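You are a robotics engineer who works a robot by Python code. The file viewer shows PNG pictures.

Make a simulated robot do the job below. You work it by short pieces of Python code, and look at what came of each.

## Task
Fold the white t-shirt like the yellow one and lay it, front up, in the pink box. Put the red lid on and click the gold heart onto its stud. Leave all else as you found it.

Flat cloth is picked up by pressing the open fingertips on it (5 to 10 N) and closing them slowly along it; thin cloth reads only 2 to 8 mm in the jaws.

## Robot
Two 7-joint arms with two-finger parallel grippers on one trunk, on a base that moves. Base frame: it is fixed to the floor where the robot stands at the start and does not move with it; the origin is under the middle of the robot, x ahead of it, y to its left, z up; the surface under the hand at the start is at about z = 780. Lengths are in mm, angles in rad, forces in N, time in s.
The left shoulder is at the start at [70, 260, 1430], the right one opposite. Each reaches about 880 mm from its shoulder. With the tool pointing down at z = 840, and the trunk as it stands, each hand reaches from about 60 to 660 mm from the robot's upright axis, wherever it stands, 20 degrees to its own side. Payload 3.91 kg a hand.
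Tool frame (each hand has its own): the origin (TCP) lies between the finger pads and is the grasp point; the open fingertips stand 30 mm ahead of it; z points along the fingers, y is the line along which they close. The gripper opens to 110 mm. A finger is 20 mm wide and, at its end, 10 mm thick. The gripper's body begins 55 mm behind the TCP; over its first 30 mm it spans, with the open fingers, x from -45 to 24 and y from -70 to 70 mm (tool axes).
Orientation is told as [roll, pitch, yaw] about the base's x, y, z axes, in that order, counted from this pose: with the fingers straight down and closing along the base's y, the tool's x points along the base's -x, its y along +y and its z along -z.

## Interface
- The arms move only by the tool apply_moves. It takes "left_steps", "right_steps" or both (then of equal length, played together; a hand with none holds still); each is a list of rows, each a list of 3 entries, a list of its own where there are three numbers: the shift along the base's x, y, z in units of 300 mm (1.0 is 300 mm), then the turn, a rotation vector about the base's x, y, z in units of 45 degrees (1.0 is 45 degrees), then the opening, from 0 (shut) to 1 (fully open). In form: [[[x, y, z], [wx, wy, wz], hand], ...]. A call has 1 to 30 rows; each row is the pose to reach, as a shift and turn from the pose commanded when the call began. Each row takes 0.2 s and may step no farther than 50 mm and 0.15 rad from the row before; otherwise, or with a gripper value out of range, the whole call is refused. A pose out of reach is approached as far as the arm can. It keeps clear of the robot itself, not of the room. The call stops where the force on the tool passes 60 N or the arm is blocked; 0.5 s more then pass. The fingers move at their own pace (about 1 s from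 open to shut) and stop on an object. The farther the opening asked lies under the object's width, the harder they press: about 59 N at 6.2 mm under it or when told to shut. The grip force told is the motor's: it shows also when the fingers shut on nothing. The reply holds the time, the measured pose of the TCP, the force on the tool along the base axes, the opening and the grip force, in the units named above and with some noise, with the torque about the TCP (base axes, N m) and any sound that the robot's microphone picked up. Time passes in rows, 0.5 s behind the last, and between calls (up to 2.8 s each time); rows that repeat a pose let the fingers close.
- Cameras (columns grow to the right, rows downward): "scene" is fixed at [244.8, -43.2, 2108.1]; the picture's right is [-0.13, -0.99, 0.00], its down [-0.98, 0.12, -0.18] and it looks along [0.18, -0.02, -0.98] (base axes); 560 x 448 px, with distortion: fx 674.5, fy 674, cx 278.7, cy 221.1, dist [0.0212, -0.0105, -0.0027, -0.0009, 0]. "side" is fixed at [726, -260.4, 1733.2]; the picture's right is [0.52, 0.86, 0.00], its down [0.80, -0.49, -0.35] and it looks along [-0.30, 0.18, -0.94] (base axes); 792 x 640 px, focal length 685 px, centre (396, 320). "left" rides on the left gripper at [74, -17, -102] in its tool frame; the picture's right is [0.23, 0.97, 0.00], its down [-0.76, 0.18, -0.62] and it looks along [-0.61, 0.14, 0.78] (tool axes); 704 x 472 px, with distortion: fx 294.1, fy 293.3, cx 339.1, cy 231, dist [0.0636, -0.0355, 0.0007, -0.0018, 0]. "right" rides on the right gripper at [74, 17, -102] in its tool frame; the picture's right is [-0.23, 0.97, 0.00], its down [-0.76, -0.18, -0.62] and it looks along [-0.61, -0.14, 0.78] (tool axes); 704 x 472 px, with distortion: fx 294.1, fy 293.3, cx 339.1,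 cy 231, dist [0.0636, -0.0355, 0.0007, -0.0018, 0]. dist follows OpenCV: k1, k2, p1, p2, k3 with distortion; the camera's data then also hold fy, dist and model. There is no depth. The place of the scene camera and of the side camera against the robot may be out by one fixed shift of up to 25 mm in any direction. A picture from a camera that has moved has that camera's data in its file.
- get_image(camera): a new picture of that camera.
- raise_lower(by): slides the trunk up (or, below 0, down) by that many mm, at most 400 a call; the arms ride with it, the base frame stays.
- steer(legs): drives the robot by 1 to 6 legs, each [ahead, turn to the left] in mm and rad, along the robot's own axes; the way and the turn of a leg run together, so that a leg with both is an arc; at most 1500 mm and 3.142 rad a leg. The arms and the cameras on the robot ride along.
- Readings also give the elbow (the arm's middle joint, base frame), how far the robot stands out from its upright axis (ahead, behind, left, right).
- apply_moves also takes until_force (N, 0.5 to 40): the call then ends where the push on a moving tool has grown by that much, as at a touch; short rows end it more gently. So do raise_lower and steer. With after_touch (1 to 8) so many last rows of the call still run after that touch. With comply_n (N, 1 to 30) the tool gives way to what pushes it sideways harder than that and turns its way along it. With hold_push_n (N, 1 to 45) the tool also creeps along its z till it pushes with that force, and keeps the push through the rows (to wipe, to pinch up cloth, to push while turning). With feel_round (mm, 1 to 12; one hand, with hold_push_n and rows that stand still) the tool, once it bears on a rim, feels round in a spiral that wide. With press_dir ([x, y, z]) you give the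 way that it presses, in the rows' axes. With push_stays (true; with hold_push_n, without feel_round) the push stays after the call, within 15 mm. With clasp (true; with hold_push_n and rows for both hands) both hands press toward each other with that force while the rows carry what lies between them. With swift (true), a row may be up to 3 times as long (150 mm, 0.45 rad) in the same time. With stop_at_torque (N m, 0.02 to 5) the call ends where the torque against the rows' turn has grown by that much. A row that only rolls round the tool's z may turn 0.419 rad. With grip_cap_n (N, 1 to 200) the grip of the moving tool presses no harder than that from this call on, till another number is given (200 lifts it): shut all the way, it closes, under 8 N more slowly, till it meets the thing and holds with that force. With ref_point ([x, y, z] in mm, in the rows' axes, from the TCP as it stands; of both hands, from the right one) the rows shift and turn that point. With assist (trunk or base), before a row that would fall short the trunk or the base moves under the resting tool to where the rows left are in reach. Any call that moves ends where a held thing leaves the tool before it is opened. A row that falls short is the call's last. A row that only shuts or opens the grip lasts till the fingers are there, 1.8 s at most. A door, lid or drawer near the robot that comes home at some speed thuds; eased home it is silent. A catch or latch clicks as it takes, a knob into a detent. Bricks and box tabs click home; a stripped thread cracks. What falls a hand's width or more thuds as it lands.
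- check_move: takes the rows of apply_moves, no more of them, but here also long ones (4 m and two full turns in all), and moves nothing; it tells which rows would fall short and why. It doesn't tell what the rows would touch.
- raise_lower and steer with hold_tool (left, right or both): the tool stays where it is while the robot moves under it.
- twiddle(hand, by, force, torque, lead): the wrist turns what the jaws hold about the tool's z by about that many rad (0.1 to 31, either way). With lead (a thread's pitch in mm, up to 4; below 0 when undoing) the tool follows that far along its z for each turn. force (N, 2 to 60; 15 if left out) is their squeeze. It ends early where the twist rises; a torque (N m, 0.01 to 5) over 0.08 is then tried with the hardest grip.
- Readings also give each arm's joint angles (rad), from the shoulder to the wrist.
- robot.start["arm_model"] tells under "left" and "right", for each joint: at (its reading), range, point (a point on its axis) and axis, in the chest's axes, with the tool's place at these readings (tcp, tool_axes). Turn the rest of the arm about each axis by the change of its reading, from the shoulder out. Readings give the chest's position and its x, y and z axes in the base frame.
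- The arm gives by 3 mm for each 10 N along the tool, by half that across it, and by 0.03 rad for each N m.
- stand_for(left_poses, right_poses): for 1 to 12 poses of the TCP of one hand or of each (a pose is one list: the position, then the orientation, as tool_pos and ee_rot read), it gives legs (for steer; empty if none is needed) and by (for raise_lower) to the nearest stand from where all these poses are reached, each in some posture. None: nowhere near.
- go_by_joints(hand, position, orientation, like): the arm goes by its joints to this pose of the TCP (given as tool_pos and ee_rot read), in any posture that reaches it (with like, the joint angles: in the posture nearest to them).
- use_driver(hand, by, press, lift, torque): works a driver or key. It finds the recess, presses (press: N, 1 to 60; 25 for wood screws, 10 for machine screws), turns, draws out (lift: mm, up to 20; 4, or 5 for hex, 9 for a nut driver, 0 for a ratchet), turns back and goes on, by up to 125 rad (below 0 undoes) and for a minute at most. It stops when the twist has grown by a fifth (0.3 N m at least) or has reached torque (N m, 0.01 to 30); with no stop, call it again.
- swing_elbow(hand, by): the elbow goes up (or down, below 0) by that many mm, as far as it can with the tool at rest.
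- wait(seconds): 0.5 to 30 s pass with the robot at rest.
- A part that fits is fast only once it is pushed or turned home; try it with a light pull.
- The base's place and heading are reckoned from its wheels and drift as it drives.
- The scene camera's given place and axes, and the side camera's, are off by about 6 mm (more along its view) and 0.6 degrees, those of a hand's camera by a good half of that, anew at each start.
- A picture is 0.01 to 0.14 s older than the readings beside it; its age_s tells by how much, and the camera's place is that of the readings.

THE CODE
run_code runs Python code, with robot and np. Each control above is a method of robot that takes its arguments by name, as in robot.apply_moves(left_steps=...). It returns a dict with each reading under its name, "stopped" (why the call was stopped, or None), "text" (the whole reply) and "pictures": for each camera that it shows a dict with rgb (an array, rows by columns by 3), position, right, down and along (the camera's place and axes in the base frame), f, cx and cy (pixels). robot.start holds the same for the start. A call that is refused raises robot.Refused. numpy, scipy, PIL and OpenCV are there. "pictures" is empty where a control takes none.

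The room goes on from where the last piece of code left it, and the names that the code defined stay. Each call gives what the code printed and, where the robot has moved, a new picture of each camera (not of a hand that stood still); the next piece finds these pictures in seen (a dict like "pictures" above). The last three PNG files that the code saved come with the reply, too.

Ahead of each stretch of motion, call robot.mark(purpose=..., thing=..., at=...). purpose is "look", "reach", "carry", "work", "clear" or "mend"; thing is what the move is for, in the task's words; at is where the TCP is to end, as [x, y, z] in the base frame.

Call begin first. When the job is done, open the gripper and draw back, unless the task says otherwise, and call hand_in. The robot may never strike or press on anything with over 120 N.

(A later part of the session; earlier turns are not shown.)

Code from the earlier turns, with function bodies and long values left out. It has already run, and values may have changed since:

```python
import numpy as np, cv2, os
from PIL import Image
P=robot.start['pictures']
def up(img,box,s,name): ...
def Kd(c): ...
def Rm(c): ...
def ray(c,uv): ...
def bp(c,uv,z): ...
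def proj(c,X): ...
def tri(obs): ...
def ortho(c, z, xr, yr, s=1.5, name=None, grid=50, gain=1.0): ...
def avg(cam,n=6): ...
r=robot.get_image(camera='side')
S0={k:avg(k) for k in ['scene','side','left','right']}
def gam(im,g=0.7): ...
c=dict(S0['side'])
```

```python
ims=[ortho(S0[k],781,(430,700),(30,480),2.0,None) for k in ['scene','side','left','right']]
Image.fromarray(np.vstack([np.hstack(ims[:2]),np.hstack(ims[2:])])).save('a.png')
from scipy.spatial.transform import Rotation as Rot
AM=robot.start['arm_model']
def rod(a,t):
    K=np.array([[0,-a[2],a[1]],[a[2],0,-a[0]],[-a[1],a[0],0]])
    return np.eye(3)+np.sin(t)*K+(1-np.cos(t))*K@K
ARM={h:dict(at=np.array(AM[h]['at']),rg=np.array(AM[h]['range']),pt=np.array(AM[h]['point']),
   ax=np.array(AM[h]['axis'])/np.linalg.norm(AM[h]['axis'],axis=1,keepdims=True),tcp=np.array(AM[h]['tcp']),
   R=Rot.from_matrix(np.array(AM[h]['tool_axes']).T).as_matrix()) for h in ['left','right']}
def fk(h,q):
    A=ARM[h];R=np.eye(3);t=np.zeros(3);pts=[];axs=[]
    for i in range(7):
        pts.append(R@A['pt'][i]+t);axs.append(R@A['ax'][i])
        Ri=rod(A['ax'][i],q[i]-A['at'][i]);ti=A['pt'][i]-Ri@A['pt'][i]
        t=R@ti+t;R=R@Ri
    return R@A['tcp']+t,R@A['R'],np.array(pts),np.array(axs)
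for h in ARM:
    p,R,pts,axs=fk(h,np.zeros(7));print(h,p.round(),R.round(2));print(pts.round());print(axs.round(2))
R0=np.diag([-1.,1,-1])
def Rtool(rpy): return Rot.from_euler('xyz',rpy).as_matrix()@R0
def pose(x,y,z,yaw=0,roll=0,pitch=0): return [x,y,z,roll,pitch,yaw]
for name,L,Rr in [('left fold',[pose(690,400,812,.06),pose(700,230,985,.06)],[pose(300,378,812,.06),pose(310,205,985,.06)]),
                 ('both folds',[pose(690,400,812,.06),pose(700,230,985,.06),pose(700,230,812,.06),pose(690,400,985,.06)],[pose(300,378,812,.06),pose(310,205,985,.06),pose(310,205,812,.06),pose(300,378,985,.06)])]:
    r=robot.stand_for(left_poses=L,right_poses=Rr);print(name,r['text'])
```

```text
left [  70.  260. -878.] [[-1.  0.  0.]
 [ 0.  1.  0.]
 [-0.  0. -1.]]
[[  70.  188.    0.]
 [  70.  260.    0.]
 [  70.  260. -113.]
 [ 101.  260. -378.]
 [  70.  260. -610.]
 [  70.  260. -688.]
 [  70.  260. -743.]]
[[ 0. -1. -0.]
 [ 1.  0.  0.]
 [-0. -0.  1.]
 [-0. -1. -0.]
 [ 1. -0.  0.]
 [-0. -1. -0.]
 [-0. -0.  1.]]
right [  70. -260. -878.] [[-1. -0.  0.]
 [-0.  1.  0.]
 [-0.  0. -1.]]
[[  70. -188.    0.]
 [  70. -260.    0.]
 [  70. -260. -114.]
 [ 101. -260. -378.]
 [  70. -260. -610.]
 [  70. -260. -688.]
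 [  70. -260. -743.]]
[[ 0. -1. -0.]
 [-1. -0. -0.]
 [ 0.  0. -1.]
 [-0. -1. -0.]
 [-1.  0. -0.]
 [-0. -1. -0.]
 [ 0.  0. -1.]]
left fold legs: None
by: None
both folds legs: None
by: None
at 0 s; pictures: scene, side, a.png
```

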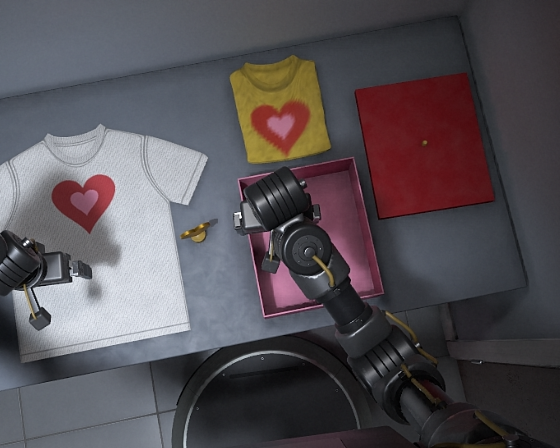

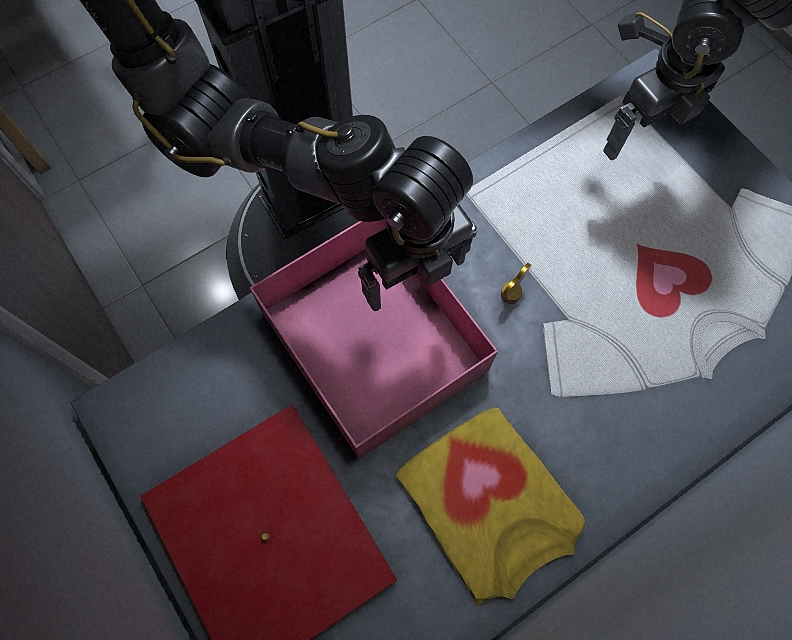

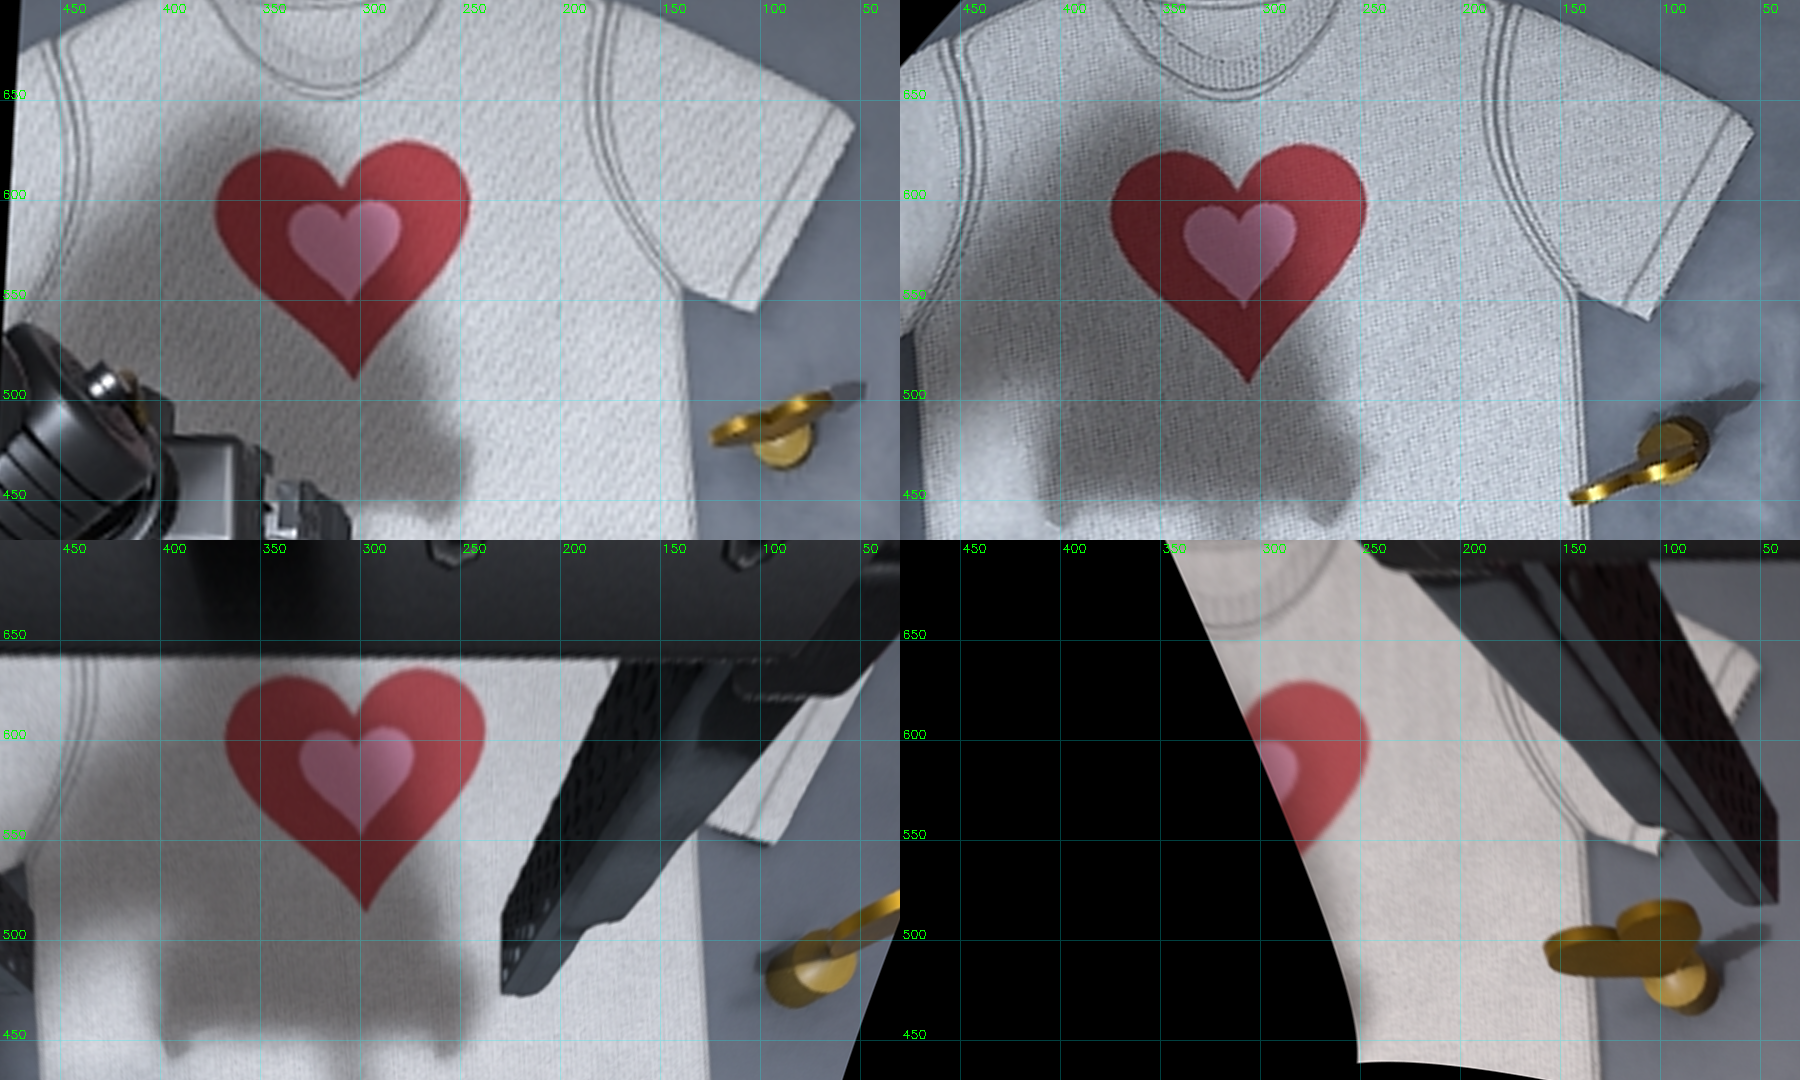

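```python
import time
RG=ARM['left']['rg']
def ik_all(h,p,R,n7=61,n6=81):
    # p,R in chest frame. returns array of solutions (approx)
    sg=1 if h=='left' else -1
    S=np.array([70.,260*sg,0]);Rz=R@R0.T   # rotation from zero pose
    q7=np.linspace(-3,3,n7)[:,None];q6=np.linspace(-2,2,n6)[None,:]
    W6=p-190*R[:,2]
    def parts(q7,q6):
        a=-sg*q7; b=q6   # R5=Rz*Rotz(-sg q7)*Roty(+q6)
        ca,sa,cb,sb=np.cos(a),np.sin(a),np.cos(b),np.sin(b)
        ex=np.stack(np.broadcast_arrays(ca*cb,sa*cb,-sb+0*ca),-1)@Rz.T
        ez=np.stack(np.broadcast_arrays(ca*sb,sa*sb,cb+0*ca),-1)@Rz.T
        D=W6+78*ez-S
        d=np.linalg.norm(D,axis=-1)
        l1=np.hypot(31,378);l2=np.hypot(31,232)
        c=(d*d-l1*l1-l2*l2)/(2*l1*l2)
        q4=np.arccos(np.clip(c,-1,1))+np.arctan2(31,378)+np.arctan2(31,232)
        # D in forearm frame: Ry(q4)*(31,0,-378)+(-31,0,-232)
        Dx=31*np.cos(q4)-378*np.sin(q4)-31;Dz=-31*np.sin(q4)-378*np.cos(q4)-232
        f=(D*ex).sum(-1)-Dx
        f=np.where(np.abs(c)<=1,f,np.nan)
        return f,ex,ez,D,q4,Dx,Dz
    f=parts(q7,q6)[0]
    i,j=np.where(f[:,:-1]*f[:,1:]<0)
    A7=q7[i,0];A6=q6[0,j]+(q6[0,1]-q6[0,0])*f[i,j]/(f[i,j]-f[i,j+1])
    i,j=np.where(f[:-1]*f[1:]<0)
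    A7=np.r_[A7,q7[i,0]+(q7[1,0]-q7[0,0])*f[i,j]/(f[i,j]-f[i+1,j])];A6=np.r_[A6,q6[0,j]]
    if len(A7)==0: return np.zeros((0,7))
    f,ex,ez,D,q4,Dx,Dz=parts(A7,A6)
    fz=(D-(D*ex).sum(-1)[:,None]*ex);fz/=np.linalg.norm(fz,axis=1,keepdims=True);fz*=np.sign(Dz)[:,None]
    fy=np.cross(fz,ex)
    q5=sg*np.arctan2(-(ez*fy).sum(-1),(ez*fz).sum(-1))
    ux=np.cos(q4)[:,None]*ex-np.sin(q4)[:,None]*fz;uz=np.sin(q4)[:,None]*ex+np.cos(q4)[:,None]*fz
    # U=Ry(-q1)Rx(sg q2)Rz(sg q3)
    U=np.stack([ux,fy,uz],-1)
    ok=np.isfinite(U).all((1,2));U=U[ok]
    if len(U)==0: return np.zeros((0,7))
    e=Rot.from_matrix(U).as_euler('YXZ')
    Q=np.c_[-e[:,0],sg*e[:,1],sg*e[:,2],q4[ok],q5[ok],A6[ok],A7[ok]]
    Q2=Q.copy();Q2[:,0]+=np.pi;Q2[:,1]=np.pi-Q2[:,1];Q2[:,2]+=np.pi
    Q=np.r_[Q,Q2];Q[:,0]=(Q[:,0]+2)%(2*np.pi)-2;Q[:,1:3]=(Q[:,1:3]+np.pi)%(2*np.pi)-np.pi
    return Q[((Q>RG[:,0])&(Q<RG[:,1])).all(1)]
for h in ARM:
    Q=ik_all(h,ARM[h]['tcp'],ARM[h]['R']);print(len(Q))
    k=np.argmin(np.abs(Q-ARM[h]['at']).sum(1));print(Q[k].round(2),ARM[h]['at'].round(2))
    print(np.array([np.linalg.norm(fk(h,q)[0]-ARM[h]['tcp']) for q in Q]).round(0)[:40])
def margin(Q): return np.minimum(Q-RG[:,0],RG[:,1]-Q).min(1)
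# reach map, tool down
for yaw in [0]:
  for dz in [-620,-520,-420,-320,-220,-120]:
    print('tcp z rel. chest',dz)
    for y in [560,460,360,260,160,60,-40,-140,-240]:
        s=''
        for x in range(150,800,50):
            Q=ik_all('left',np.array([x,y,dz]),Rtool([0,0,yaw]));s+=('%5.2f'%margin(Q).max() if len(Q) else '    .')
        print('%5d'%y,s)
```

```text
17
[ 1.    0.85 -1.5   1.82 -1.3  -0.45  2.47] [ 1.04  0.85 -1.58  1.83 -1.25 -0.43  2.49]
[1. 0. 0. 0. 0. 0. 1. 1. 1. 0. 1. 1. 1. 1. 1. 0. 1.]
3
[ 1.22  0.19 -1.68  1.6  -1.4  -0.35  2.97] [ 0.26 -0.09 -0.5   1.74  0.11 -2.01  0.4 ]
[1. 1. 1.]
tcp z rel. chest -620
  560  0.95 1.00 0.93 0.89 0.82 0.78 0.76 0.53    .    .    .    .    .
  460  0.74 0.79 0.86 0.85 0.78 0.74 0.72 0.73 0.58    .    .    .    .
  360  0.62 0.67 0.73 0.73 0.68 0.68 0.67 0.66 0.67 0.25    .    .    .
  260  0.57 0.63 0.61 0.60 0.60 0.62 0.60 0.60 0.61 0.44    .    .    .
  160  0.62 0.61 0.56 0.52 0.49 0.49 0.52 0.58 0.49 0.25    .    .    .
   60  0.56 0.54 0.53 0.47 0.44 0.43 0.44 0.38 0.26    .    .    .    .
  -40  0.47 0.43 0.38 0.34 0.31 0.27 0.21 0.11    .    .    .    .    .
 -140  0.21 0.19 0.15 0.11 0.06    .    .    .    .    .    .    .    .
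 -240     .    .    .    .    .    .    .    .    .    .    .    .    .
tcp z rel. chest -520
  560  0.29 0.67 0.73 0.71 0.69 0.60 0.60 0.59 0.62    .    .    .    .
  460  0.41 0.46 0.53 0.62 0.62 0.61 0.58 0.55 0.55 0.62    .    .    .
  360  0.26 0.31 0.39 0.49 0.51 0.56 0.56 0.53 0.55 0.55 0.55    .    .
  260     . 0.26 0.25 0.20 0.29 0.34 0.43 0.50 0.52 0.50 0.50    .    .
  160  0.26 0.27 0.22 0.19 0.18 0.18 0.29 0.38 0.45 0.48 0.36    .    .
   60  0.22 0.26 0.30 0.19 0.18 0.20 0.24 0.32 0.37 0.28    .    .    .
  -40  0.18 0.18 0.18 0.20 0.22 0.23 0.22 0.19 0.13    .    .    .    .
 -140  0.22 0.20 0.17 0.12 0.07 0.03    .    .    .    .    .    .    .
 -240     .    .    .    .    .    .    .    .    .    .    .    .    .
tcp z rel. chest -420
  560  0.38 0.43 0.51 0.48 0.42 0.45 0.44 0.43 0.46 0.51    .    .    .
  460  0.12    .    . 0.22 0.36 0.42 0.45 0.45 0.45 0.43 0.51    .    .
  360     .    . 0.08    . 0.33 0.40 0.37 0.39 0.44 0.42 0.41 0.49    .
  260     .    . 0.02    .    . 0.10 0.22 0.33 0.43 0.43 0.41 0.47    .
  160     .    . 0.08    . 0.10 0.00 0.05 0.20 0.31 0.41 0.40 0.34    .
   60     .    .    . 0.21 0.23 0.12 0.04 0.12 0.24 0.34 0.24    .    .
  -40     . 0.01 0.10 0.16 0.20 0.14 0.10 0.14 0.17 0.09    .    .    .
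 -140     .    .    .    . 0.02 0.04    .    .    .    .    .    .    .
 -240     .    .    .    .    .    .    .    .    .    .    .    .    .
tcp z rel. chest -320
  560     . 0.25 0.33 0.42 0.54 0.35 0.28 0.32 0.32 0.29 0.37    .    .
  460     .    . 0.06 0.08 0.31 0.28 0.23 0.32 0.34 0.32 0.31 0.38    .
  360     .    .    . 0.00 0.14 0.15 0.23 0.33 0.36 0.35 0.35 0.37    .
  260     .    .    .    .    .    . 0.06 0.21 0.30 0.39 0.36 0.30    .
  160     .    .    . 0.00 0.05 0.08    . 0.06 0.20 0.30 0.35 0.34    .
   60     .    . 0.05 0.08 0.31 0.24 0.11 0.02 0.12 0.25 0.24 0.18    .
  -40     .    . 0.03 0.13 0.20 0.22 0.15 0.10 0.14 0.08 0.03    .    .
 -140     .    .    .    . 0.00 0.02    .    .    .    .    .    .    .
 -240     .    .    .    .    .    .    .    .    .    .    .    .    .
tcp z rel. chest -220
  560  0.11 0.16 0.25 0.35 0.48 0.46 0.41 0.30 0.18 0.22 0.19    .    .
  460     .    .    . 0.09    . 0.39 0.34 0.25 0.25 0.25 0.27 0.23    .
  360     .    .    .    . 0.06    . 0.25 0.29 0.28 0.28 0.30 0.07 0.30
  260     .    .    .    .    .    . 0.01 0.15 0.28 0.34 0.27 0.18 0.26
  160     .    .    .    . 0.06    . 0.01    . 0.14 0.28 0.30 0.07 0.27
   60     .    .    . 0.09    . 0.30 0.18 0.10 0.08 0.21 0.25 0.16    .
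  -40     .    .    . 0.16 0.22 0.27 0.20 0.15 0.09 0.10 0.00    .    .
 -140     .    .    .    . 0.02 0.03 0.00    .    .    .    .    .    .
 -240     .    .    .    .    .    .    .    .    .    .    .    .    .
tcp z rel. chest -120
  560  0.13    . 0.27 0.36 0.49 0.40 0.32 0.26 0.17 0.23    .    .    .
  460     .    .    . 0.11 0.11 0.30 0.25 0.21 0.15 0.22 0.19    .    .
  360     .    .    .    . 0.08    . 0.23 0.15 0.18 0.23 0.24    .    .
  260     .    .    .    . 0.00    . 0.01 0.17 0.28 0.25 0.19    . 0.11
  160     .    .    .    . 0.08    . 0.00 0.00 0.16 0.27 0.24    .    .
   60     .    .    . 0.11    . 0.30 0.20 0.10 0.09 0.22 0.19    .    .
  -40  0.11    . 0.15 0.27 0.30 0.30 0.22 0.15 0.10 0.06    .    .    .
 -140     .    . 0.00 0.03 0.05 0.05 0.02    .    .    .    .    .    .
 -240     .    .    .    .    .    .    .    .    .    .    .    .    .
at 0 s; pictures: none, as the robot has not moved
```

```python
from scipy.interpolate import RegularGridInterpolator as RGI
def margin6(Q): return np.minimum(Q-RG[:,0],RG[:,1]-Q)[:,:6].min(1)
t0=time.time()
gx=np.arange(100,801,25.);gy=np.arange(-200,701,30.);gz=np.arange(-660,-99,40.)
MT=np.full((len(gx),len(gy),len(gz)),-0.15)
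import itertools
Rd=Rtool([0,0,0]);Rd2=Rtool([0,0,np.pi/2])
def fill(ii):
    for i in ii:
      for j,y in enumerate(gy):
        for k,z in enumerate(gz):
            if np.linalg.norm([gx[i]-70,y-260,z+190])>692: continue
            Q=ik_all('left',np.array([gx[i],y,z]),Rd,91,61)
            if len(Q): MT[i,j,k]=margin6(Q).max()
fill(range(len(gx)))
print(time.time()-t0)
MI=RGI((gx,gy,gz),MT,bounds_error=False,fill_value=-0.3)
```

```text
11.833515405654907
at 0 s; pictures: none, as the robot has not moved
```

```python
TH=np.radians(3.5)
O=np.array([286.,289.]);U=np.array([np.cos(TH),np.sin(TH)]);V=np.array([-np.sin(TH),np.cos(TH)])
def sh(u,v,z): p=O+u*U+v*V; return np.array([p[0],p[1],z])
def path(u,sg,H=170): return np.array([sh(u,sg*(88-d),812+d) for d in np.linspace(0,H,5)])
def score(B,h,pts):
    # B: (n,4) bx,by,th,dz
    c,s=np.cos(B[:,2]),np.sin(B[:,2]);m=np.full(len(B),9.)
    for p in pts:
        dx,dy=p[0]-B[:,0],p[1]-B[:,1]
        x=c*dx+s*dy;y=-s*dx+c*dy
        m=np.minimum(m,MI(np.c_[x,y if h=='left' else -y,p[2]-1430-B[:,3]]))
    return m
for bxmax in [0,40,80,120]:
  B=np.array(list(itertools.product(np.arange(-80,bxmax+1,20.),np.arange(-100,520,20.),np.radians(np.arange(-50,61,5)),np.arange(-300,1,30.))))
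  res={}
  for sg in [1,-1]:
    for far,near in [('left','right'),('right','left')]:
        m=np.minimum(score(B,far,path(395,sg)),score(B,near,path(25,sg)));res[sg,far]=m
        k=m.argmax();print(bxmax,'fold',sg,'far',far,m[k].round(2),B[k,:2],np.degrees(B[k,2]).round(),B[k,3])
  for a in ['left','right']:
    for b in ['left','right']:
        m=np.minimum(res[1,a],res[-1,b]);k=m.argmax();print('   both',a,b,m[k].round(2),B[k,:2],np.degrees(B[k,2]).round(),B[k,3])
```

```text
0 fold 1 far left 0.24 [  0. 500.] -35.0 -60.0
0 fold 1 far right 0.15 [  0. 100.] 35.0 -300.0
0 fold -1 far left 0.21 [  0. 480.] -30.0 -300.0
0 fold -1 far right 0.19 [  0. 100.] 35.0 -90.0
   both left left 0.11 [  0. 500.] -35.0 -240.0
   both left right -0.15 [-40. 280.] 0.0 -270.0
   both right left -0.15 [-40. 300.] 0.0 -210.0
   both right right 0.09 [ 0. 60.] 40.0 -300.0
40 fold 1 far left 0.31 [ 40. 460.] -30.0 0.0
40 fold 1 far right 0.23 [40. 40.] 40.0 -300.0
40 fold -1 far left 0.23 [ 20. 480.] -30.0 -300.0
40 fold -1 far right 0.27 [ 40. 100.] 35.0 -30.0
   both left left 0.13 [ 20. 480.] -30.0 -210.0
   both left right -0.15 [ 20. 340.] 0.0 -120.0
   both right left -0.15 [-40. 300.] 0.0 -210.0
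   both right right 0.15 [40.  0.] 45.0 -240.0
80 fold 1 far left 0.35 [ 80. 500.] -35.0 0.0
80 fold 1 far right 0.27 [ 80. -20.] 50.0 -300.0
80 fold -1 far left 0.23 [ 20. 480.] -30.0 -300.0
80 fold -1 far right 0.32 [80. 80.] 40.0 0.0
   both left left 0.13 [ 20. 480.] -30.0 -210.0
   both left right -0.04 [ 80. 260.] 5.0 -60.0
   both right left -0.09 [ 80. 260.] 5.0 -240.0
   both right right 0.19 [ 80. -40.] 55.0 -150.0
120 fold 1 far left 0.35 [ 80. 500.] -35.0 0.0
120 fold 1 far right 0.28 [100. -40.] 50.0 -300.0
120 fold -1 far left 0.23 [ 20. 480.] -30.0 -300.0
120 fold -1 far right 0.36 [120.  40.] 45.0 0.0
   both left left 0.13 [ 20. 480.] -30.0 -210.0
   both left right -0.03 [100. 260.] 5.0 -60.0
   both right left -0.09 [ 80. 260.] 5.0 -240.0
   both right right 0.23 [120. -60.] 55.0 -180.0
at 0 s; pictures: none, as the robot has not moved
```

```python
ST={'r':robot.start}
def cur(h,r=None):
    r=r or ST['r'];return np.array(r[h+'_tool_pos'],float),Rtool(r[h+'_ee_rot'])
def Rz(a): return rod(np.array([0,0,1.]),a)
def Ry(a): return rod(np.array([0,1.,0]),a)
def Rx(a): return rod(np.array([1.,0,0]),a)
def row(p0,Ra,p,R,w):
    return [list(map(float,(p-p0)/300)),list(map(float,Rot.from_matrix(R@Ra.T).as_rotvec()/(np.pi/4))),float(np.clip(w/110,0,1))]
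def emu(B,L,Rr):
    # B stance (bx,by,th,dz) ; L,Rr lists of (p,R)
    r=ST['r'];bx,by,bth=r['robot x, y, heading'];cz=r['chest position'][2]
    kw={}
    for h,W in [('left',L),('right',Rr)]:
        if W is None: continue
        p0,Ra=cur(h);rows=[]
        for p,R in W:
            Q=Rz(bth-B[2]);pp=Q@(np.array(p)-[B[0],B[1],0])+[bx,by,cz-1430-B[3]]
            rows.append(row(p0,Ra,pp,Q@R,36))
        kw[h+'_steps']=rows
    return robot.check_move(**kw)
Rs=Rz(TH)@R0
def foldkeys(sg,uf=395,un=25,H=170):
    ds=[(0,60),(0,0),(H/2,H/2),(H,H),(H/2,H/2),(0,5),(0,60)]
    return [(sh(un,sg*(88-d),812+z),Rs) for d,z in ds],[(sh(uf,sg*(88-d),812+z),Rs) for d,z in ds]
for B in [(54,22,np.radians(45),-240),(54,22,np.radians(45),-150),(54,22,np.radians(45),-60)]:
  for sg in [-1,1]:
    L,Rr=foldkeys(sg);r=emu(B,L,Rr);print(B,sg,r['text'])
print(r.keys())
```

```text
(54, 22, np.float64(0.7853981633974483), -240) -1 left hand would fall short: row 1, 2, 7 (row 1: joint 5, 7 at its end (1 is at the shoulder); short by 204.0 mm and 0.332 rad; the last pose is in reach with the trunk moved by -300.0 mm; with assist the robot looks for a place from which the rows are in reach)
right hand would fall short: row 1, 2, 3, 4, 5, 6, 7 (row 1: joint 6 at its end (1 is at the shoulder); short by 292.0 mm and 0.716 rad; another posture of the arm reaches the last pose; with assist the robot looks for a place from which the rows are in reach)
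(54, 22, np.float64(0.7853981633974483), -240) 1 left hand would fall short: row 4, 5 (row 4: joint 5, 7 at its end (1 is at the shoulder); short by 51.0 mm and 0.0 rad; another posture of the arm reaches the last pose; with assist the robot looks for a place from which the rows are in reach)
right hand would fall short: row 1, 3, 4, 5 (row 1: joint 6 at its end (1 is at the shoulder); short by 291.0 mm and 0.681 rad; another posture of the arm reaches the last pose; with assist the robot looks for a place from which the rows are in reach)
(54, 22, np.float64(0.7853981633974483), -150) -1 right hand would fall short: row 1 (row 1: joint 6 at its end (1 is at the shoulder); short by 240.0 mm and 0.646 rad; another posture of the arm reaches the last pose; with assist the robot looks for a place from which the rows are in reach)
(54, 22, np.float64(0.7853981633974483), -150) 1 left hand would fall short: row 4 (row 4: joint 5, 7 at its end (1 is at the shoulder); short by 11.0 mm and 0.0 rad; another posture of the arm reaches the last pose; with assist the robot looks for a place from which the rows are in reach)
right hand would fall short: row 2, 4, 6, 7 (row 2: the arm is stretched; short by 27.0 mm and 0.0 rad; another posture of the arm reaches the last pose; with assist the robot looks for a place from which the rows are in reach)
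(54, 22, np.float64(0.7853981633974483), -60) -1 every row is in reach
(54, 22, np.float64(0.7853981633974483), -60) 1 right hand would fall short: row 1, 2, 3, 6, 7 (row 1: the arm is stretched; short by 27.0 mm and 0.07 rad; the last pose is in reach with the trunk moved by -100.0 mm; with assist the robot looks for a place from which the rows are in reach)
dict_keys(['stopped', 'text', 'right hand would fall short', 'pictures'])
at 0 s; pictures: scene, side
```

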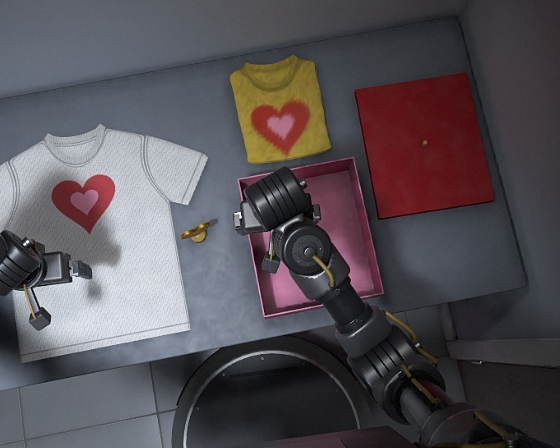

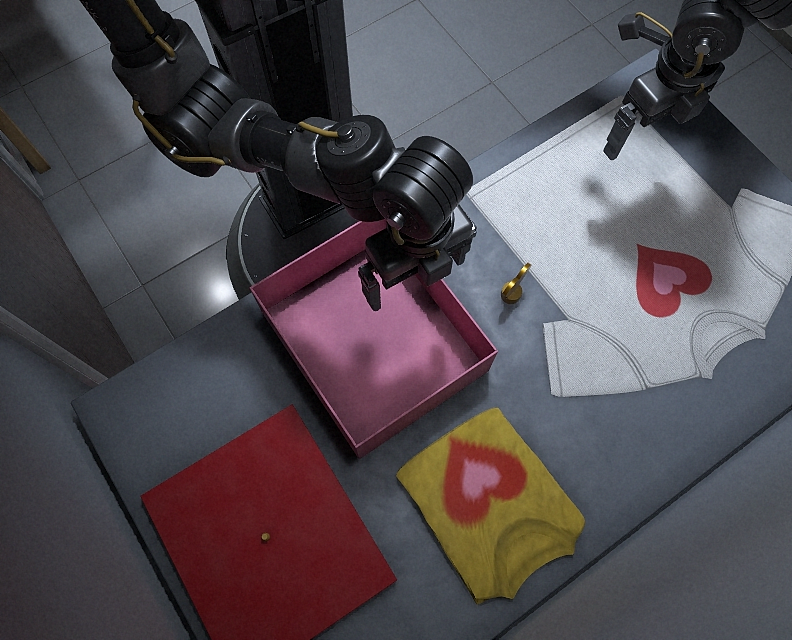

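```python
def conepts(sg,hn,hf,un=25,uf=395,v=88,k=1.0):
    # hinge line at inward offsets hn (at un) and hf (at uf); returns (u,v,h) of both pinch points
    phi=np.arctan2(hf-hn,uf-un);out=[]
    for u,h in [(un,hn),(uf,hf)]:
        hp=h*np.cos(phi)
        out.append((u-k*hp*np.sin(phi),sg*(v-k*hp*np.cos(phi)),hp))
    return out
def foldkeys(sg,hn=125,hf=178):
    L=[];Rr=[]
    for t,dz in [(0,60),(0,0),(.5,0),(1,0),(.5,0),(0,5),(0,60)]:
        a,b=conepts(sg,hn*t,hf*t)
        L.append((sh(a[0],a[1],812+a[2]+dz),Rs));Rr.append((sh(b[0],b[1],812+b[2]+dz),Rs))
    return L,Rr
def short(r): return ' | '.join(l[:110] for l in r['text'].split('\n'))
for bx,by,th in [(54,22,45),(70,30,45),(85,35,45),(70,50,40),(70,0,50)]:
  for dz1,dz2 in [(0,-150),(0,-200),(-100,-100),(-130,-130),(-160,-160)]:
    L,Rr=foldkeys(-1);L2,R2=foldkeys(1)
    off=np.array([0,0,dz1-dz2])
    r=emu((bx,by,np.radians(th),dz1),L+[(p+off,R) for p,R in L2],Rr+[(p+off,R) for p,R in R2])
    print(bx,by,th,dz1,dz2,short(r))
```

```text
54 22 45 0 -150 right hand would fall short: row 9, 11, 12, 13, 14 (row 9: the arm is stretched; short by 25.0 mm and 0.0 rad;
54 22 45 0 -200 right hand would fall short: row 10, 11, 12 (row 10: joint 6 at its end (1 is at the shoulder); short by 8.0 m
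54 22 45 -100 -100 right hand would fall short: row 8, 9, 11, 12, 13, 14 (row 8: the arm is stretched; short by 9.0 mm and 0.0 ra
54 22 45 -130 -130 right hand would fall short: row 9, 11, 12, 13, 14 (row 9: the arm is stretched; short by 46.0 mm and 0.0 rad;
54 22 45 -160 -160 right hand would fall short: row 1, 9, 11, 12, 13 (row 1: joint 6 at its end (1 is at the shoulder); short by 
70 30 45 0 -150 right hand would fall short: row 11, 12 (row 11: joint 6 at its end (1 is at the shoulder); short by 109.0 mm 
70 30 45 0 -200 left hand would fall short: row 11 (row 11: joint 5, 7 at its end (1 is at the shoulder); short by 25.0 mm and | right hand would fall short: row 10, 11, 12 (row 10: joint 6 at its end (1 is at the shoulder); short by 22.0 
70 30 45 -100 -100 right hand would fall short: row 9, 11, 12, 13, 14 (row 9: the arm is stretched; short by 38.0 mm and 0.0 rad;
70 30 45 -130 -130 right hand would fall short: row 9, 11, 12 (row 9: the arm is stretched; short by 8.0 mm and 0.0 rad; another 
70 30 45 -160 -160 left hand would fall short: row 11 (row 11: joint 5, 7 at its end (1 is at the shoulder); short by 8.0 mm and  | right hand would fall short: row 1, 4, 5, 11, 12 (row 1: joint 6 at its end (1 is at the shoulder); short by 2
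85 35 45 0 -150 left hand would fall short: row 11 (row 11: joint 5, 7 at its end (1 is at the shoulder); short by 21.0 mm and | right hand would fall short: row 11, 12 (row 11: joint 6 at its end (1 is at the shoulder); short by 118.0 mm 
85 35 45 0 -200 left hand would fall short: row 11, 12 (row 11: joint 5, 7 at its end (1 is at the shoulder); short by 44.0 mm | right hand would fall short: row 10, 11, 12 (row 10: joint 6 at its end (1 is at the shoulder); short by 33.0 
85 35 45 -100 -100 right hand would fall short: row 9, 11, 12, 13 (row 9: the arm is stretched; short by 11.0 mm and 0.0 rad; ano
85 35 45 -130 -130 left hand would fall short: row 11 (row 11: joint 5, 7 at its end (1 is at the shoulder); short by 11.0 mm and | right hand would fall short: row 11, 12 (row 11: joint 6 at its end (1 is at the shoulder); short by 100.0 mm 
85 35 45 -160 -160 left hand would fall short: row 1, 7, 11 (row 1: joint 5, 7 at its end (1 is at the shoulder); short by 147.0  | right hand would fall short: row 1, 4, 5, 7, 11, 12 (row 1: joint 6 at its end (1 is at the shoulder); short b
70 50 40 0 -150 left hand would fall short: row 11, 12 (row 11: joint 5, 7 at its end (1 is at the shoulder); short by 46.0 mm | right hand would fall short: row 9, 11, 12, 13, 14 (row 9: the arm is stretched; short by 5.0 mm and 0.0 rad; 
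70 50 40 0 -200 left hand would fall short: row 11, 12 (row 11: joint 5, 7 at its end (1 is at the shoulder); short by 69.0 mm | right hand would fall short: row 10, 11, 12 (row 10: joint 6 at its end (1 is at the shoulder); short by 16.0 
70 50 40 -100 -100 left hand would fall short: row 11 (row 11: joint 5, 7 at its end (1 is at the shoulder); short by 16.0 mm and | right hand would fall short: row 9, 11, 13, 14 (row 9: the arm is stretched; short by 55.0 mm and 0.0 rad; ano
70 50 40 -130 -130 left hand would fall short: row 1, 11, 12 (row 1: joint 5, 7 at its end (1 is at the shoulder); short by 124.0 | right hand would fall short: row 9, 11, 12, 13, 14 (row 9: the arm is stretched; short by 24.0 mm and 0.0 rad;
70 50 40 -160 -160 left hand would fall short: row 1, 2, 7, 11, 12 (row 1: joint 5, 7 at its end (1 is at the shoulder); short by | right hand would fall short: row 1, 11, 12 (row 1: joint 6 at its end (1 is at the shoulder); short by 215.0 m
70 0 50 0 -150 right hand would fall short: row 11, 12 (row 11: joint 6 at its end (1 is at the shoulder); short by 109.0 mm 
70 0 50 0 -200 right hand would fall short: row 10, 11, 12 (row 10: joint 6 at its end (1 is at the shoulder); short by 22.0 
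70 0 50 -100 -100 right hand would fall short: row 9, 11, 12, 13, 14 (row 9: the arm is stretched; short by 40.0 mm and 0.0 rad;
70 0 50 -130 -130 right hand would fall short: row 9, 11, 12, 13 (row 9: the arm is stretched; short by 10.0 mm and 0.0 rad; ano
70 0 50 -160 -160 right hand would fall short: row 1, 4, 5, 7, 11, 12 (row 1: joint 6 at its end (1 is at the shoulder); short b
at 0 s; pictures: scene, side
```

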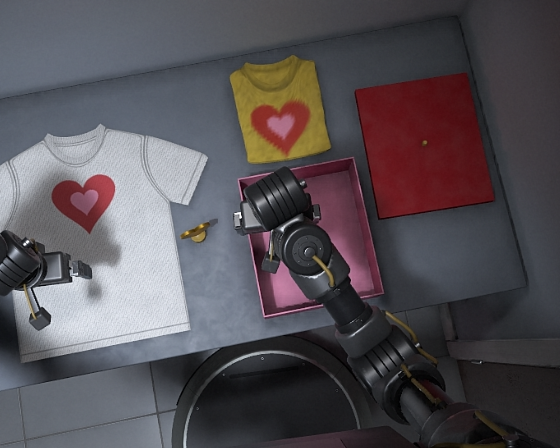

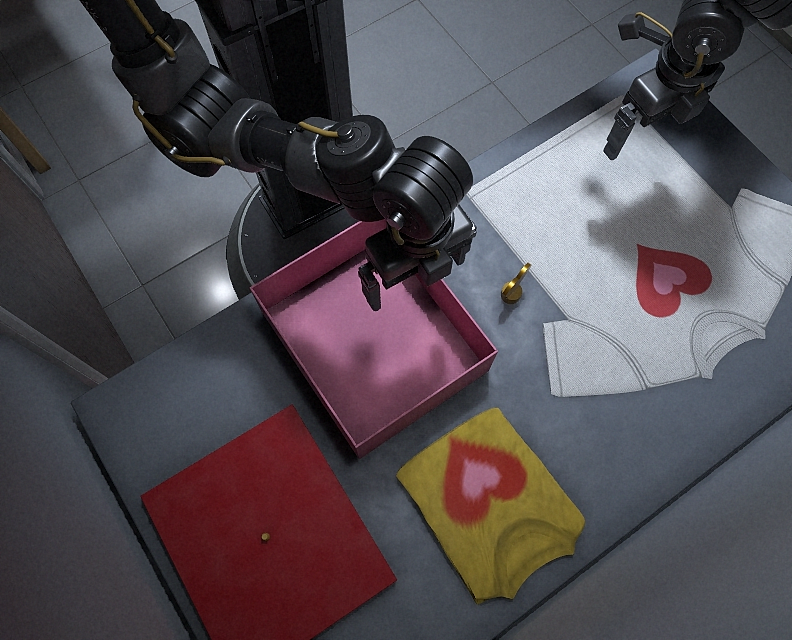

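```python
def foldkeys(sg,hn=125,hf=178,pf=0,rn=0,rf=0,pn=0):
    L=[];Rr=[]
    for t,dz in [(0,40),(0,0),(.5,0),(1,0),(.5,0),(0,5),(0,40)]:
        a,b=conepts(sg,hn*t,hf*t)
        L.append((sh(a[0],a[1],812+a[2]+dz),Rz(TH)@Ry(-np.radians(pn)*t)@Rx(-np.radians(rn)*t)@R0))
        Rr.append((sh(b[0],b[1],812+b[2]+dz),Rz(TH)@Ry(-np.radians(pf)*t)@Rx(-np.radians(rf)*t)@R0))
    return L,Rr
def short(r): return ' | '.join(l[:95].replace('hand would fall short','').replace('(1 is at the shoulder)','').replace('at its end','') for l in r['text'].split('\n'))
def short(r): return ' | '.join(l.replace(' hand would fall short','').replace('(1 is at the shoulder)','').replace('at its end','').split(' rad')[0] for l in r['text'].split('\n'))
for th,s in [(45,70),(45,100),(45,130),(40,100),(40,130),(35,130),(50,100),(50,130)]:
  bx,by=s*np.cos(np.radians(th)),s*np.sin(np.radians(th))
  for dz1,dz2 in [(0,0),(0,-60),(0,-120),(0,-180)]:
    L,Rr=foldkeys(-1,pf=8,pn=8);L2,R2=foldkeys(1,pf=8,pn=0,rn=20)
    off=np.array([0,0,dz1-dz2])
    r=emu((bx,by,np.radians(th),dz1),L+[(p+off,R) for p,R in L2],Rr+[(p+off,R) for p,R in R2])
    print(th,s,dz1,dz2,short(r))
```

```text
45 70 0 0 right: row 8, 9, 10, 13, 14 (row 8: the arm is stretched; short by 75.0 mm and 0.0
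45 70 0 -60 right: row 8, 9, 13, 14 (row 8: the arm is stretched; short by 32.0 mm and 0.0
45 70 0 -120 right: row 9, 11, 12, 13 (row 9: the arm is stretched; short by 11.0 mm and 0.0
45 70 0 -180 right: row 11, 12 (row 11: joint 6  ; short by 122.0 mm and 0.07
45 100 0 0 right: row 8, 9, 10, 13, 14 (row 8: the arm is stretched; short by 32.0 mm and 0.0
45 100 0 -60 right: row 9, 11, 13 (row 9: the arm is stretched; short by 17.0 mm and 0.0
45 100 0 -120 right: row 11, 12 (row 11: joint 6  ; short by 88.0 mm and 0.052
45 100 0 -180 right: row 10, 11, 12 (row 10: joint 6  ; short by 22.0 mm and 0.017
45 130 0 0 right: row 9, 13 (row 9: the arm is stretched; short by 30.0 mm and 0.0
45 130 0 -60 right: row 11 (row 11: joint 6  ; short by 38.0 mm and 0.017
45 130 0 -120 right: row 11, 12 (row 11: joint 6  ; short by 107.0 mm and 0.07
45 130 0 -180 right: row 10, 11, 12, 13 (row 10: joint 6  ; short by 46.0 mm and 0.017
40 100 0 0 right: row 8, 9, 10, 13, 14 (row 8: the arm is stretched; short by 66.0 mm and 0.0
40 100 0 -60 right: row 8, 9, 11, 13, 14 (row 8: the arm is stretched; short by 21.0 mm and 0.0
40 100 0 -120 right: row 11, 12 (row 11: joint 6  ; short by 70.0 mm and 0.035
40 100 0 -180 right: row 10, 11, 12 (row 10: joint 6  ; short by 4.0 mm and 0.0
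40 130 0 0 right: row 8, 9, 13, 14 (row 8: the arm is stretched; short by 23.0 mm and 0.0
40 130 0 -60 right: row 9, 11 (row 9: the arm is stretched; short by 9.0 mm and 0.0
40 130 0 -120 right: row 11, 12 (row 11: joint 6  ; short by 91.0 mm and 0.052
40 130 0 -180 left: row 11, 12 (row 11: joint 5, 7  ; short by 37.0 mm and 0.07 | right: row 10, 11, 12 (row 10: joint 6  ; short by 28.0 mm and 0.017
35 130 0 0 right: row 8, 9, 10, 13, 14 (row 8: the arm is stretched; short by 61.0 mm and 0.0
35 130 0 -60 right: row 8, 9, 11, 13, 14 (row 8: the arm is stretched; short by 16.0 mm and 0.0
35 130 0 -120 right: row 11, 12 (row 11: joint 6  ; short by 76.0 mm and 0.035
35 130 0 -180 left: row 11, 12 (row 11: joint 5, 7  ; short by 77.0 mm and 0.157 | right: row 10, 11, 12 (row 10: joint 6  ; short by 8.0 mm and 0.0
50 100 0 0 left: row 1, 2, 6, 7 (row 1: the arm would meet the robot's body; short by 12.0 mm and 0.017 | right: row 9, 13 (row 9: the arm is stretched; short by 40.0 mm and 0.0
50 100 0 -60 left: row 1, 2, 6, 7 (row 1: the arm would meet the robot's body; short by 12.0 mm and 0.017 | right: row 11 (row 11: joint 6  ; short by 30.0 mm and 0.017
50 100 0 -120 left: row 1, 2, 6, 7 (row 1: the arm would meet the robot's body; short by 12.0 mm and 0.017 | right: row 11, 12 (row 11: joint 6  ; short by 101.0 mm and 0.07
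50 100 0 -180 left: row 1, 2, 6, 7 (row 1: the arm would meet the robot's body; short by 12.0 mm and 0.017 | right: row 10, 11, 12 (row 10: joint 6  ; short by 40.0 mm and 0.017
50 130 0 0 left: row 1, 2, 6, 7 (row 1: the arm would meet the robot's body; short by 23.0 mm and 0.035
50 130 0 -60 left: row 1, 2, 6, 7 (row 1: the arm would meet the robot's body; short by 23.0 mm and 0.035 | right: row 11, 12 (row 11: joint 6  ; short by 47.0 mm and 0.017
50 130 0 -120 left: row 1, 2, 6, 7 (row 1: the arm would meet the robot's body; short by 23.0 mm and 0.035 | right: row 11, 12 (row 11: joint 6  ; short by 120.0 mm and 0.07
50 130 0 -180 left: row 1, 2, 6, 7 (row 1: the arm would meet the robot's body; short by 23.0 mm and 0.035 | right: row 10, 11, 12, 13 (row 10: joint 6  ; short by 62.0 mm and 0.035
at 0 s; pictures: scene, side
```

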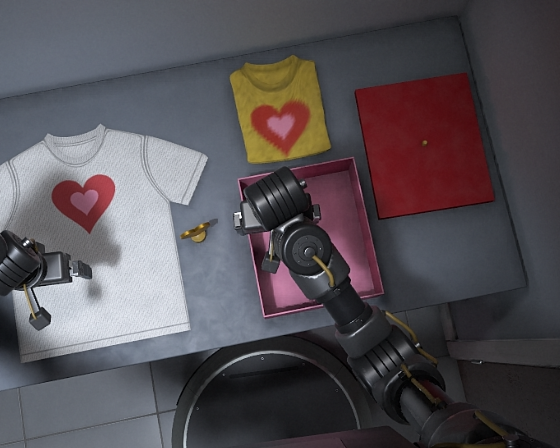

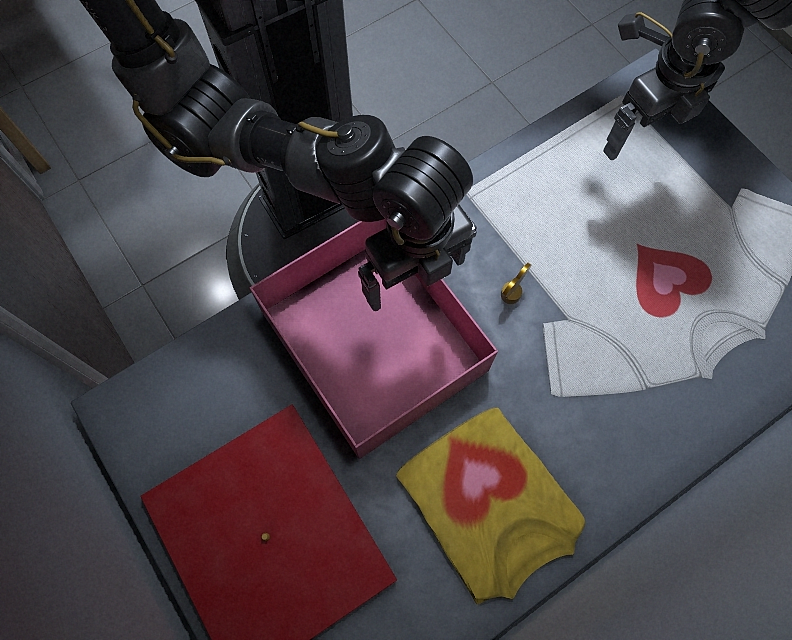

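```python
def tochest(B,p,R):
    Q=Rz(-B[2]);return Q@(np.array(p)-[B[0],B[1],1430+B[3]]),Q@R
def fam(h,B,p,R,n=8):
    pc,Rc=tochest(B,p,R);Q=ik_all(h,pc,Rc,121,121)
    if len(Q)==0: print('  none');return Q
    ez=np.array([fk(h,q)[2][3] for q in Q]);o=np.argsort(ez[:,2]);m=margin(Q)
    for k in o[np.linspace(0,len(o)-1,min(n,len(o))).astype(int)]: print('  ',Q[k].round(2),'elb',ez[k].round(),'m %.2f'%m[k])
    return Q
B=(71,71,np.radians(45),-120)
L2,R2=foldkeys(1,pf=8,rn=20)
for i in [1,2,3]: print(i);fam('right',B,*R2[i])
for th,s,dz2 in [(45,100,-110),(45,100,-130),(45,80,-140),(43,110,-120)]:
  bx,by=s*np.cos(np.radians(th)),s*np.sin(np.radians(th))
  for pf,rf in [(15,-15),(20,-20),(10,-25),(25,0),(25,-25)]:
    L,Rr=foldkeys(-1,pf=8,pn=8);L2,R2=foldkeys(1,pf=pf,pn=0,rn=20,rf=rf)
    off=np.array([0,0,-dz2])
    r=emu((bx,by,np.radians(th),0),L+[(p+off,R) for p,R in L2],Rr+[(p+off,R) for p,R in R2])
    print(th,s,dz2,pf,rf,short(r))
```

```text
1
   [ 0.78 -0.08 -0.08  0.69 -0.02 -1.47  0.85] elb [ 357. -229. -246.] m 0.32
   [ 0.78 -0.1  -0.08  0.68  0.15 -1.46  0.7 ] elb [ 357. -221. -245.] m 0.30
   [ 0.8  -0.13 -0.06  0.64  0.36 -1.44  0.5 ] elb [ 361. -210. -238.] m 0.27
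   [ 0.83 -0.15 -0.03  0.58  0.5  -1.4   0.37] elb [ 366. -202. -230.] m 0.25
   [ 0.87 -0.   -0.15  0.53 -0.59 -1.36  1.4 ] elb [ 378. -256. -221.] m 0.40
   [ 0.91  0.01 -0.2   0.46 -0.68 -1.3   1.5 ] elb [ 387. -259. -209.] m 0.42
   [ 0.94 -0.21  0.16  0.36  0.76 -1.2   0.07] elb [ 388. -187. -194.] m 0.19
   [ 1.29 -0.14  2.54  0.43  0.71  0.68 -1.6 ] elb [ 425. -224. -130.] m 0.02
2
   [ 0.53  0.01 -0.04  1.43 -0.05 -1.91  0.8 ] elb [ 289. -263. -310.] m 0.09
   [ 0.54 -0.04  0.1   1.42 -0.36 -1.92  1.  ] elb [ 292. -250. -308.] m 0.09
   [ 0.56 -0.07  0.2   1.39 -0.6  -1.94  1.15] elb [ 298. -240. -303.] m 0.07
   [ 0.6   0.12 -0.39  1.37  0.74 -1.95  0.3 ] elb [ 305. -294. -296.] m 0.06
   [ 0.62 -0.12  0.37  1.32 -0.98 -1.98  1.4 ] elb [ 312. -226. -290.] m 0.02
   [ 1.25  0.44 -1.44  1.17 -1.44 -0.33  2.99] elb [ 408. -394. -109.] m 0.02
   [ 1.65 -0.38  2.38  1.37  0.74  0.19 -1.9 ] elb [ 430. -139.    6.] m 0.02
   [ 1.71 -0.32  2.55  1.39  0.59  0.25 -2.  ] elb [ 434. -157.   24.] m 0.01
3
   [ 1.53  0.7  -1.72  1.78 -1.44 -0.2  -2.9 ] elb [ 379. -480.  -16.] m 0.03
   [ 1.54  0.7  -1.73  1.78 -1.43 -0.2  -2.9 ] elb [ 380. -479.  -14.] m 0.03
   [ 1.67  0.67 -1.95  1.8  -1.28 -0.13 -2.86] elb [ 384. -472.   19.] m 0.14
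   [ 1.71  0.65 -2.02  1.81 -1.23 -0.11 -2.85] elb [ 386. -469.   30.] m 0.15
   [ 1.8   0.61 -2.2   1.83 -1.09 -0.07 -2.81] elb [ 390. -456.   57.] m 0.19
   [ 1.83  0.59 -2.25  1.83 -1.05 -0.05 -2.8 ] elb [ 391. -451.   66.] m 0.20
   [ 1.92  0.52 -2.44  1.85 -0.89 -0.01 -2.75] elb [ 396. -430.   95.] m 0.12
   [ 1.96 -0.36  2.52  1.87  0.6   0.05 -2.25] elb [ 413. -144.  113.] m 0.04
45 100 -110 15 -15 every row is in reach
45 100 -110 20 -20 every row is in reach
45 100 -110 10 -25 right: row 11 (row 11: the arm would meet the robot's body; short by 50.0 mm and 0.105
45 100 -110 25 0 right: row 11 (row 11: joint 6  ; short by 8.0 mm and 0.017
45 100 -110 25 -25 every row is in reach
45 100 -130 15 -15 right: row 11 (row 11: joint 6  ; short by 20.0 mm and 0.017
45 100 -130 20 -20 every row is in reach
45 100 -130 10 -25 right: row 11 (row 11: the arm would meet the robot's body; short by 57.0 mm and 0.122
45 100 -130 25 0 right: row 11 (row 11: joint 6  ; short by 47.0 mm and 0.087
45 100 -130 25 -25 every row is in reach
45 80 -140 15 -15 right: row 11 (row 11: joint 6  ; short by 20.0 mm and 0.035
45 80 -140 20 -20 every row is in reach
45 80 -140 10 -25 right: row 11 (row 11: the arm would meet the robot's body; short by 40.0 mm and 0.07
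45 80 -140 25 0 right: row 11 (row 11: joint 6  ; short by 42.0 mm and 0.07
45 80 -140 25 -25 every row is in reach
43 110 -120 15 -15 right: row 11 (row 11: joint 6  ; short by 5.0 mm and 0.0
43 110 -120 20 -20 every row is in reach
43 110 -120 10 -25 right: row 11, 12 (row 11: the arm would meet the robot's body; short by 48.0 mm and 0.105
43 110 -120 25 0 right: row 11 (row 11: joint 6  ; short by 30.0 mm and 0.052
43 110 -120 25 -25 every row is in reach
at 0 s; pictures: scene, side
```

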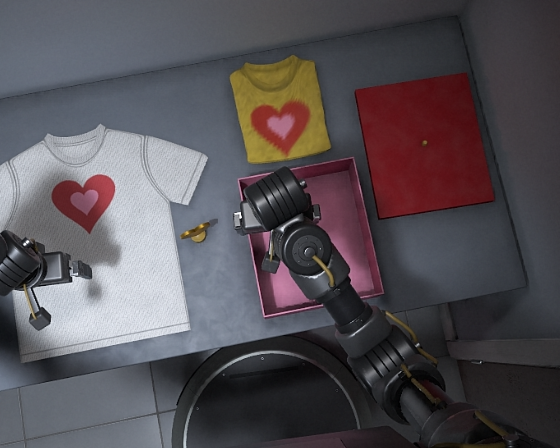

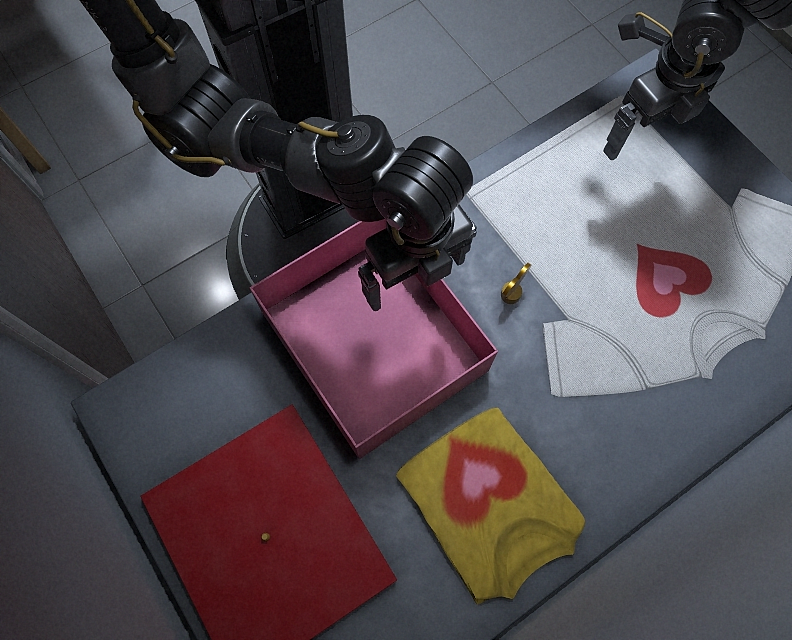

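```python
LOG=[]
def rep(r,keys=None):
    ST['r']=r;LOG.append(r)
    s='t=%.1f stopped=%s'%(r['time_s'],r['stopped'])
    for h in ['left','right']:
        s+='\n %s p=%s rot=%s F=%s w=%s gf=%s'%(h,r[h+'_tool_pos'],r[h+'_ee_rot'],r[h+'_contact_force'],r[h+'_gripper_width'],r[h+'_gripper_force'])
        s+='\n    q=%s elb=%s'%(r[h+'_joint angles'],r[h+'_elbow'])
    s+='\n base %s chest %s'%(r['robot x, y, heading'],r['chest position'])
    known=('time_s','left_','right_','trunk travel','robot x','stands out','chest ')
    extra=[l for l in r['text'].split('\n') if not l.startswith(known)]
    print(s,'\n',extra)
    return r
robot.mark(purpose='reach',thing='white t-shirt',at=list(map(float,sh(395,-88,850))))
r=rep(robot.steer(legs=[[0,0.781]]))
```

```text
t=2.6 stopped=None
 left p=[80.2, 521.8, 953.0] rot=[0.0, 0.0, 0.75] F=[0.0, 0.0, 0.1] w=109.9 gf=0.1
    q=[1.044, 0.848, -1.576, 1.831, -1.253, -0.433, 2.485] elb=[-132.0, 592.0, 1292.0]
 right p=[381.4, 252.7, 986.6] rot=[0.0, 0.0, 0.749] F=[0.2, 0.0, -0.1] w=109.9 gf=0.0
    q=[0.258, -0.087, -0.499, 1.74, 0.115, -2.011, 0.4] elb=[286.0, -25.0, 1074.0]
 base [3.9, -2.5, 0.745] chest [0.5, 0.1, 1429.9] 
 []
at 3 s; pictures: scene, right, left, side
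```

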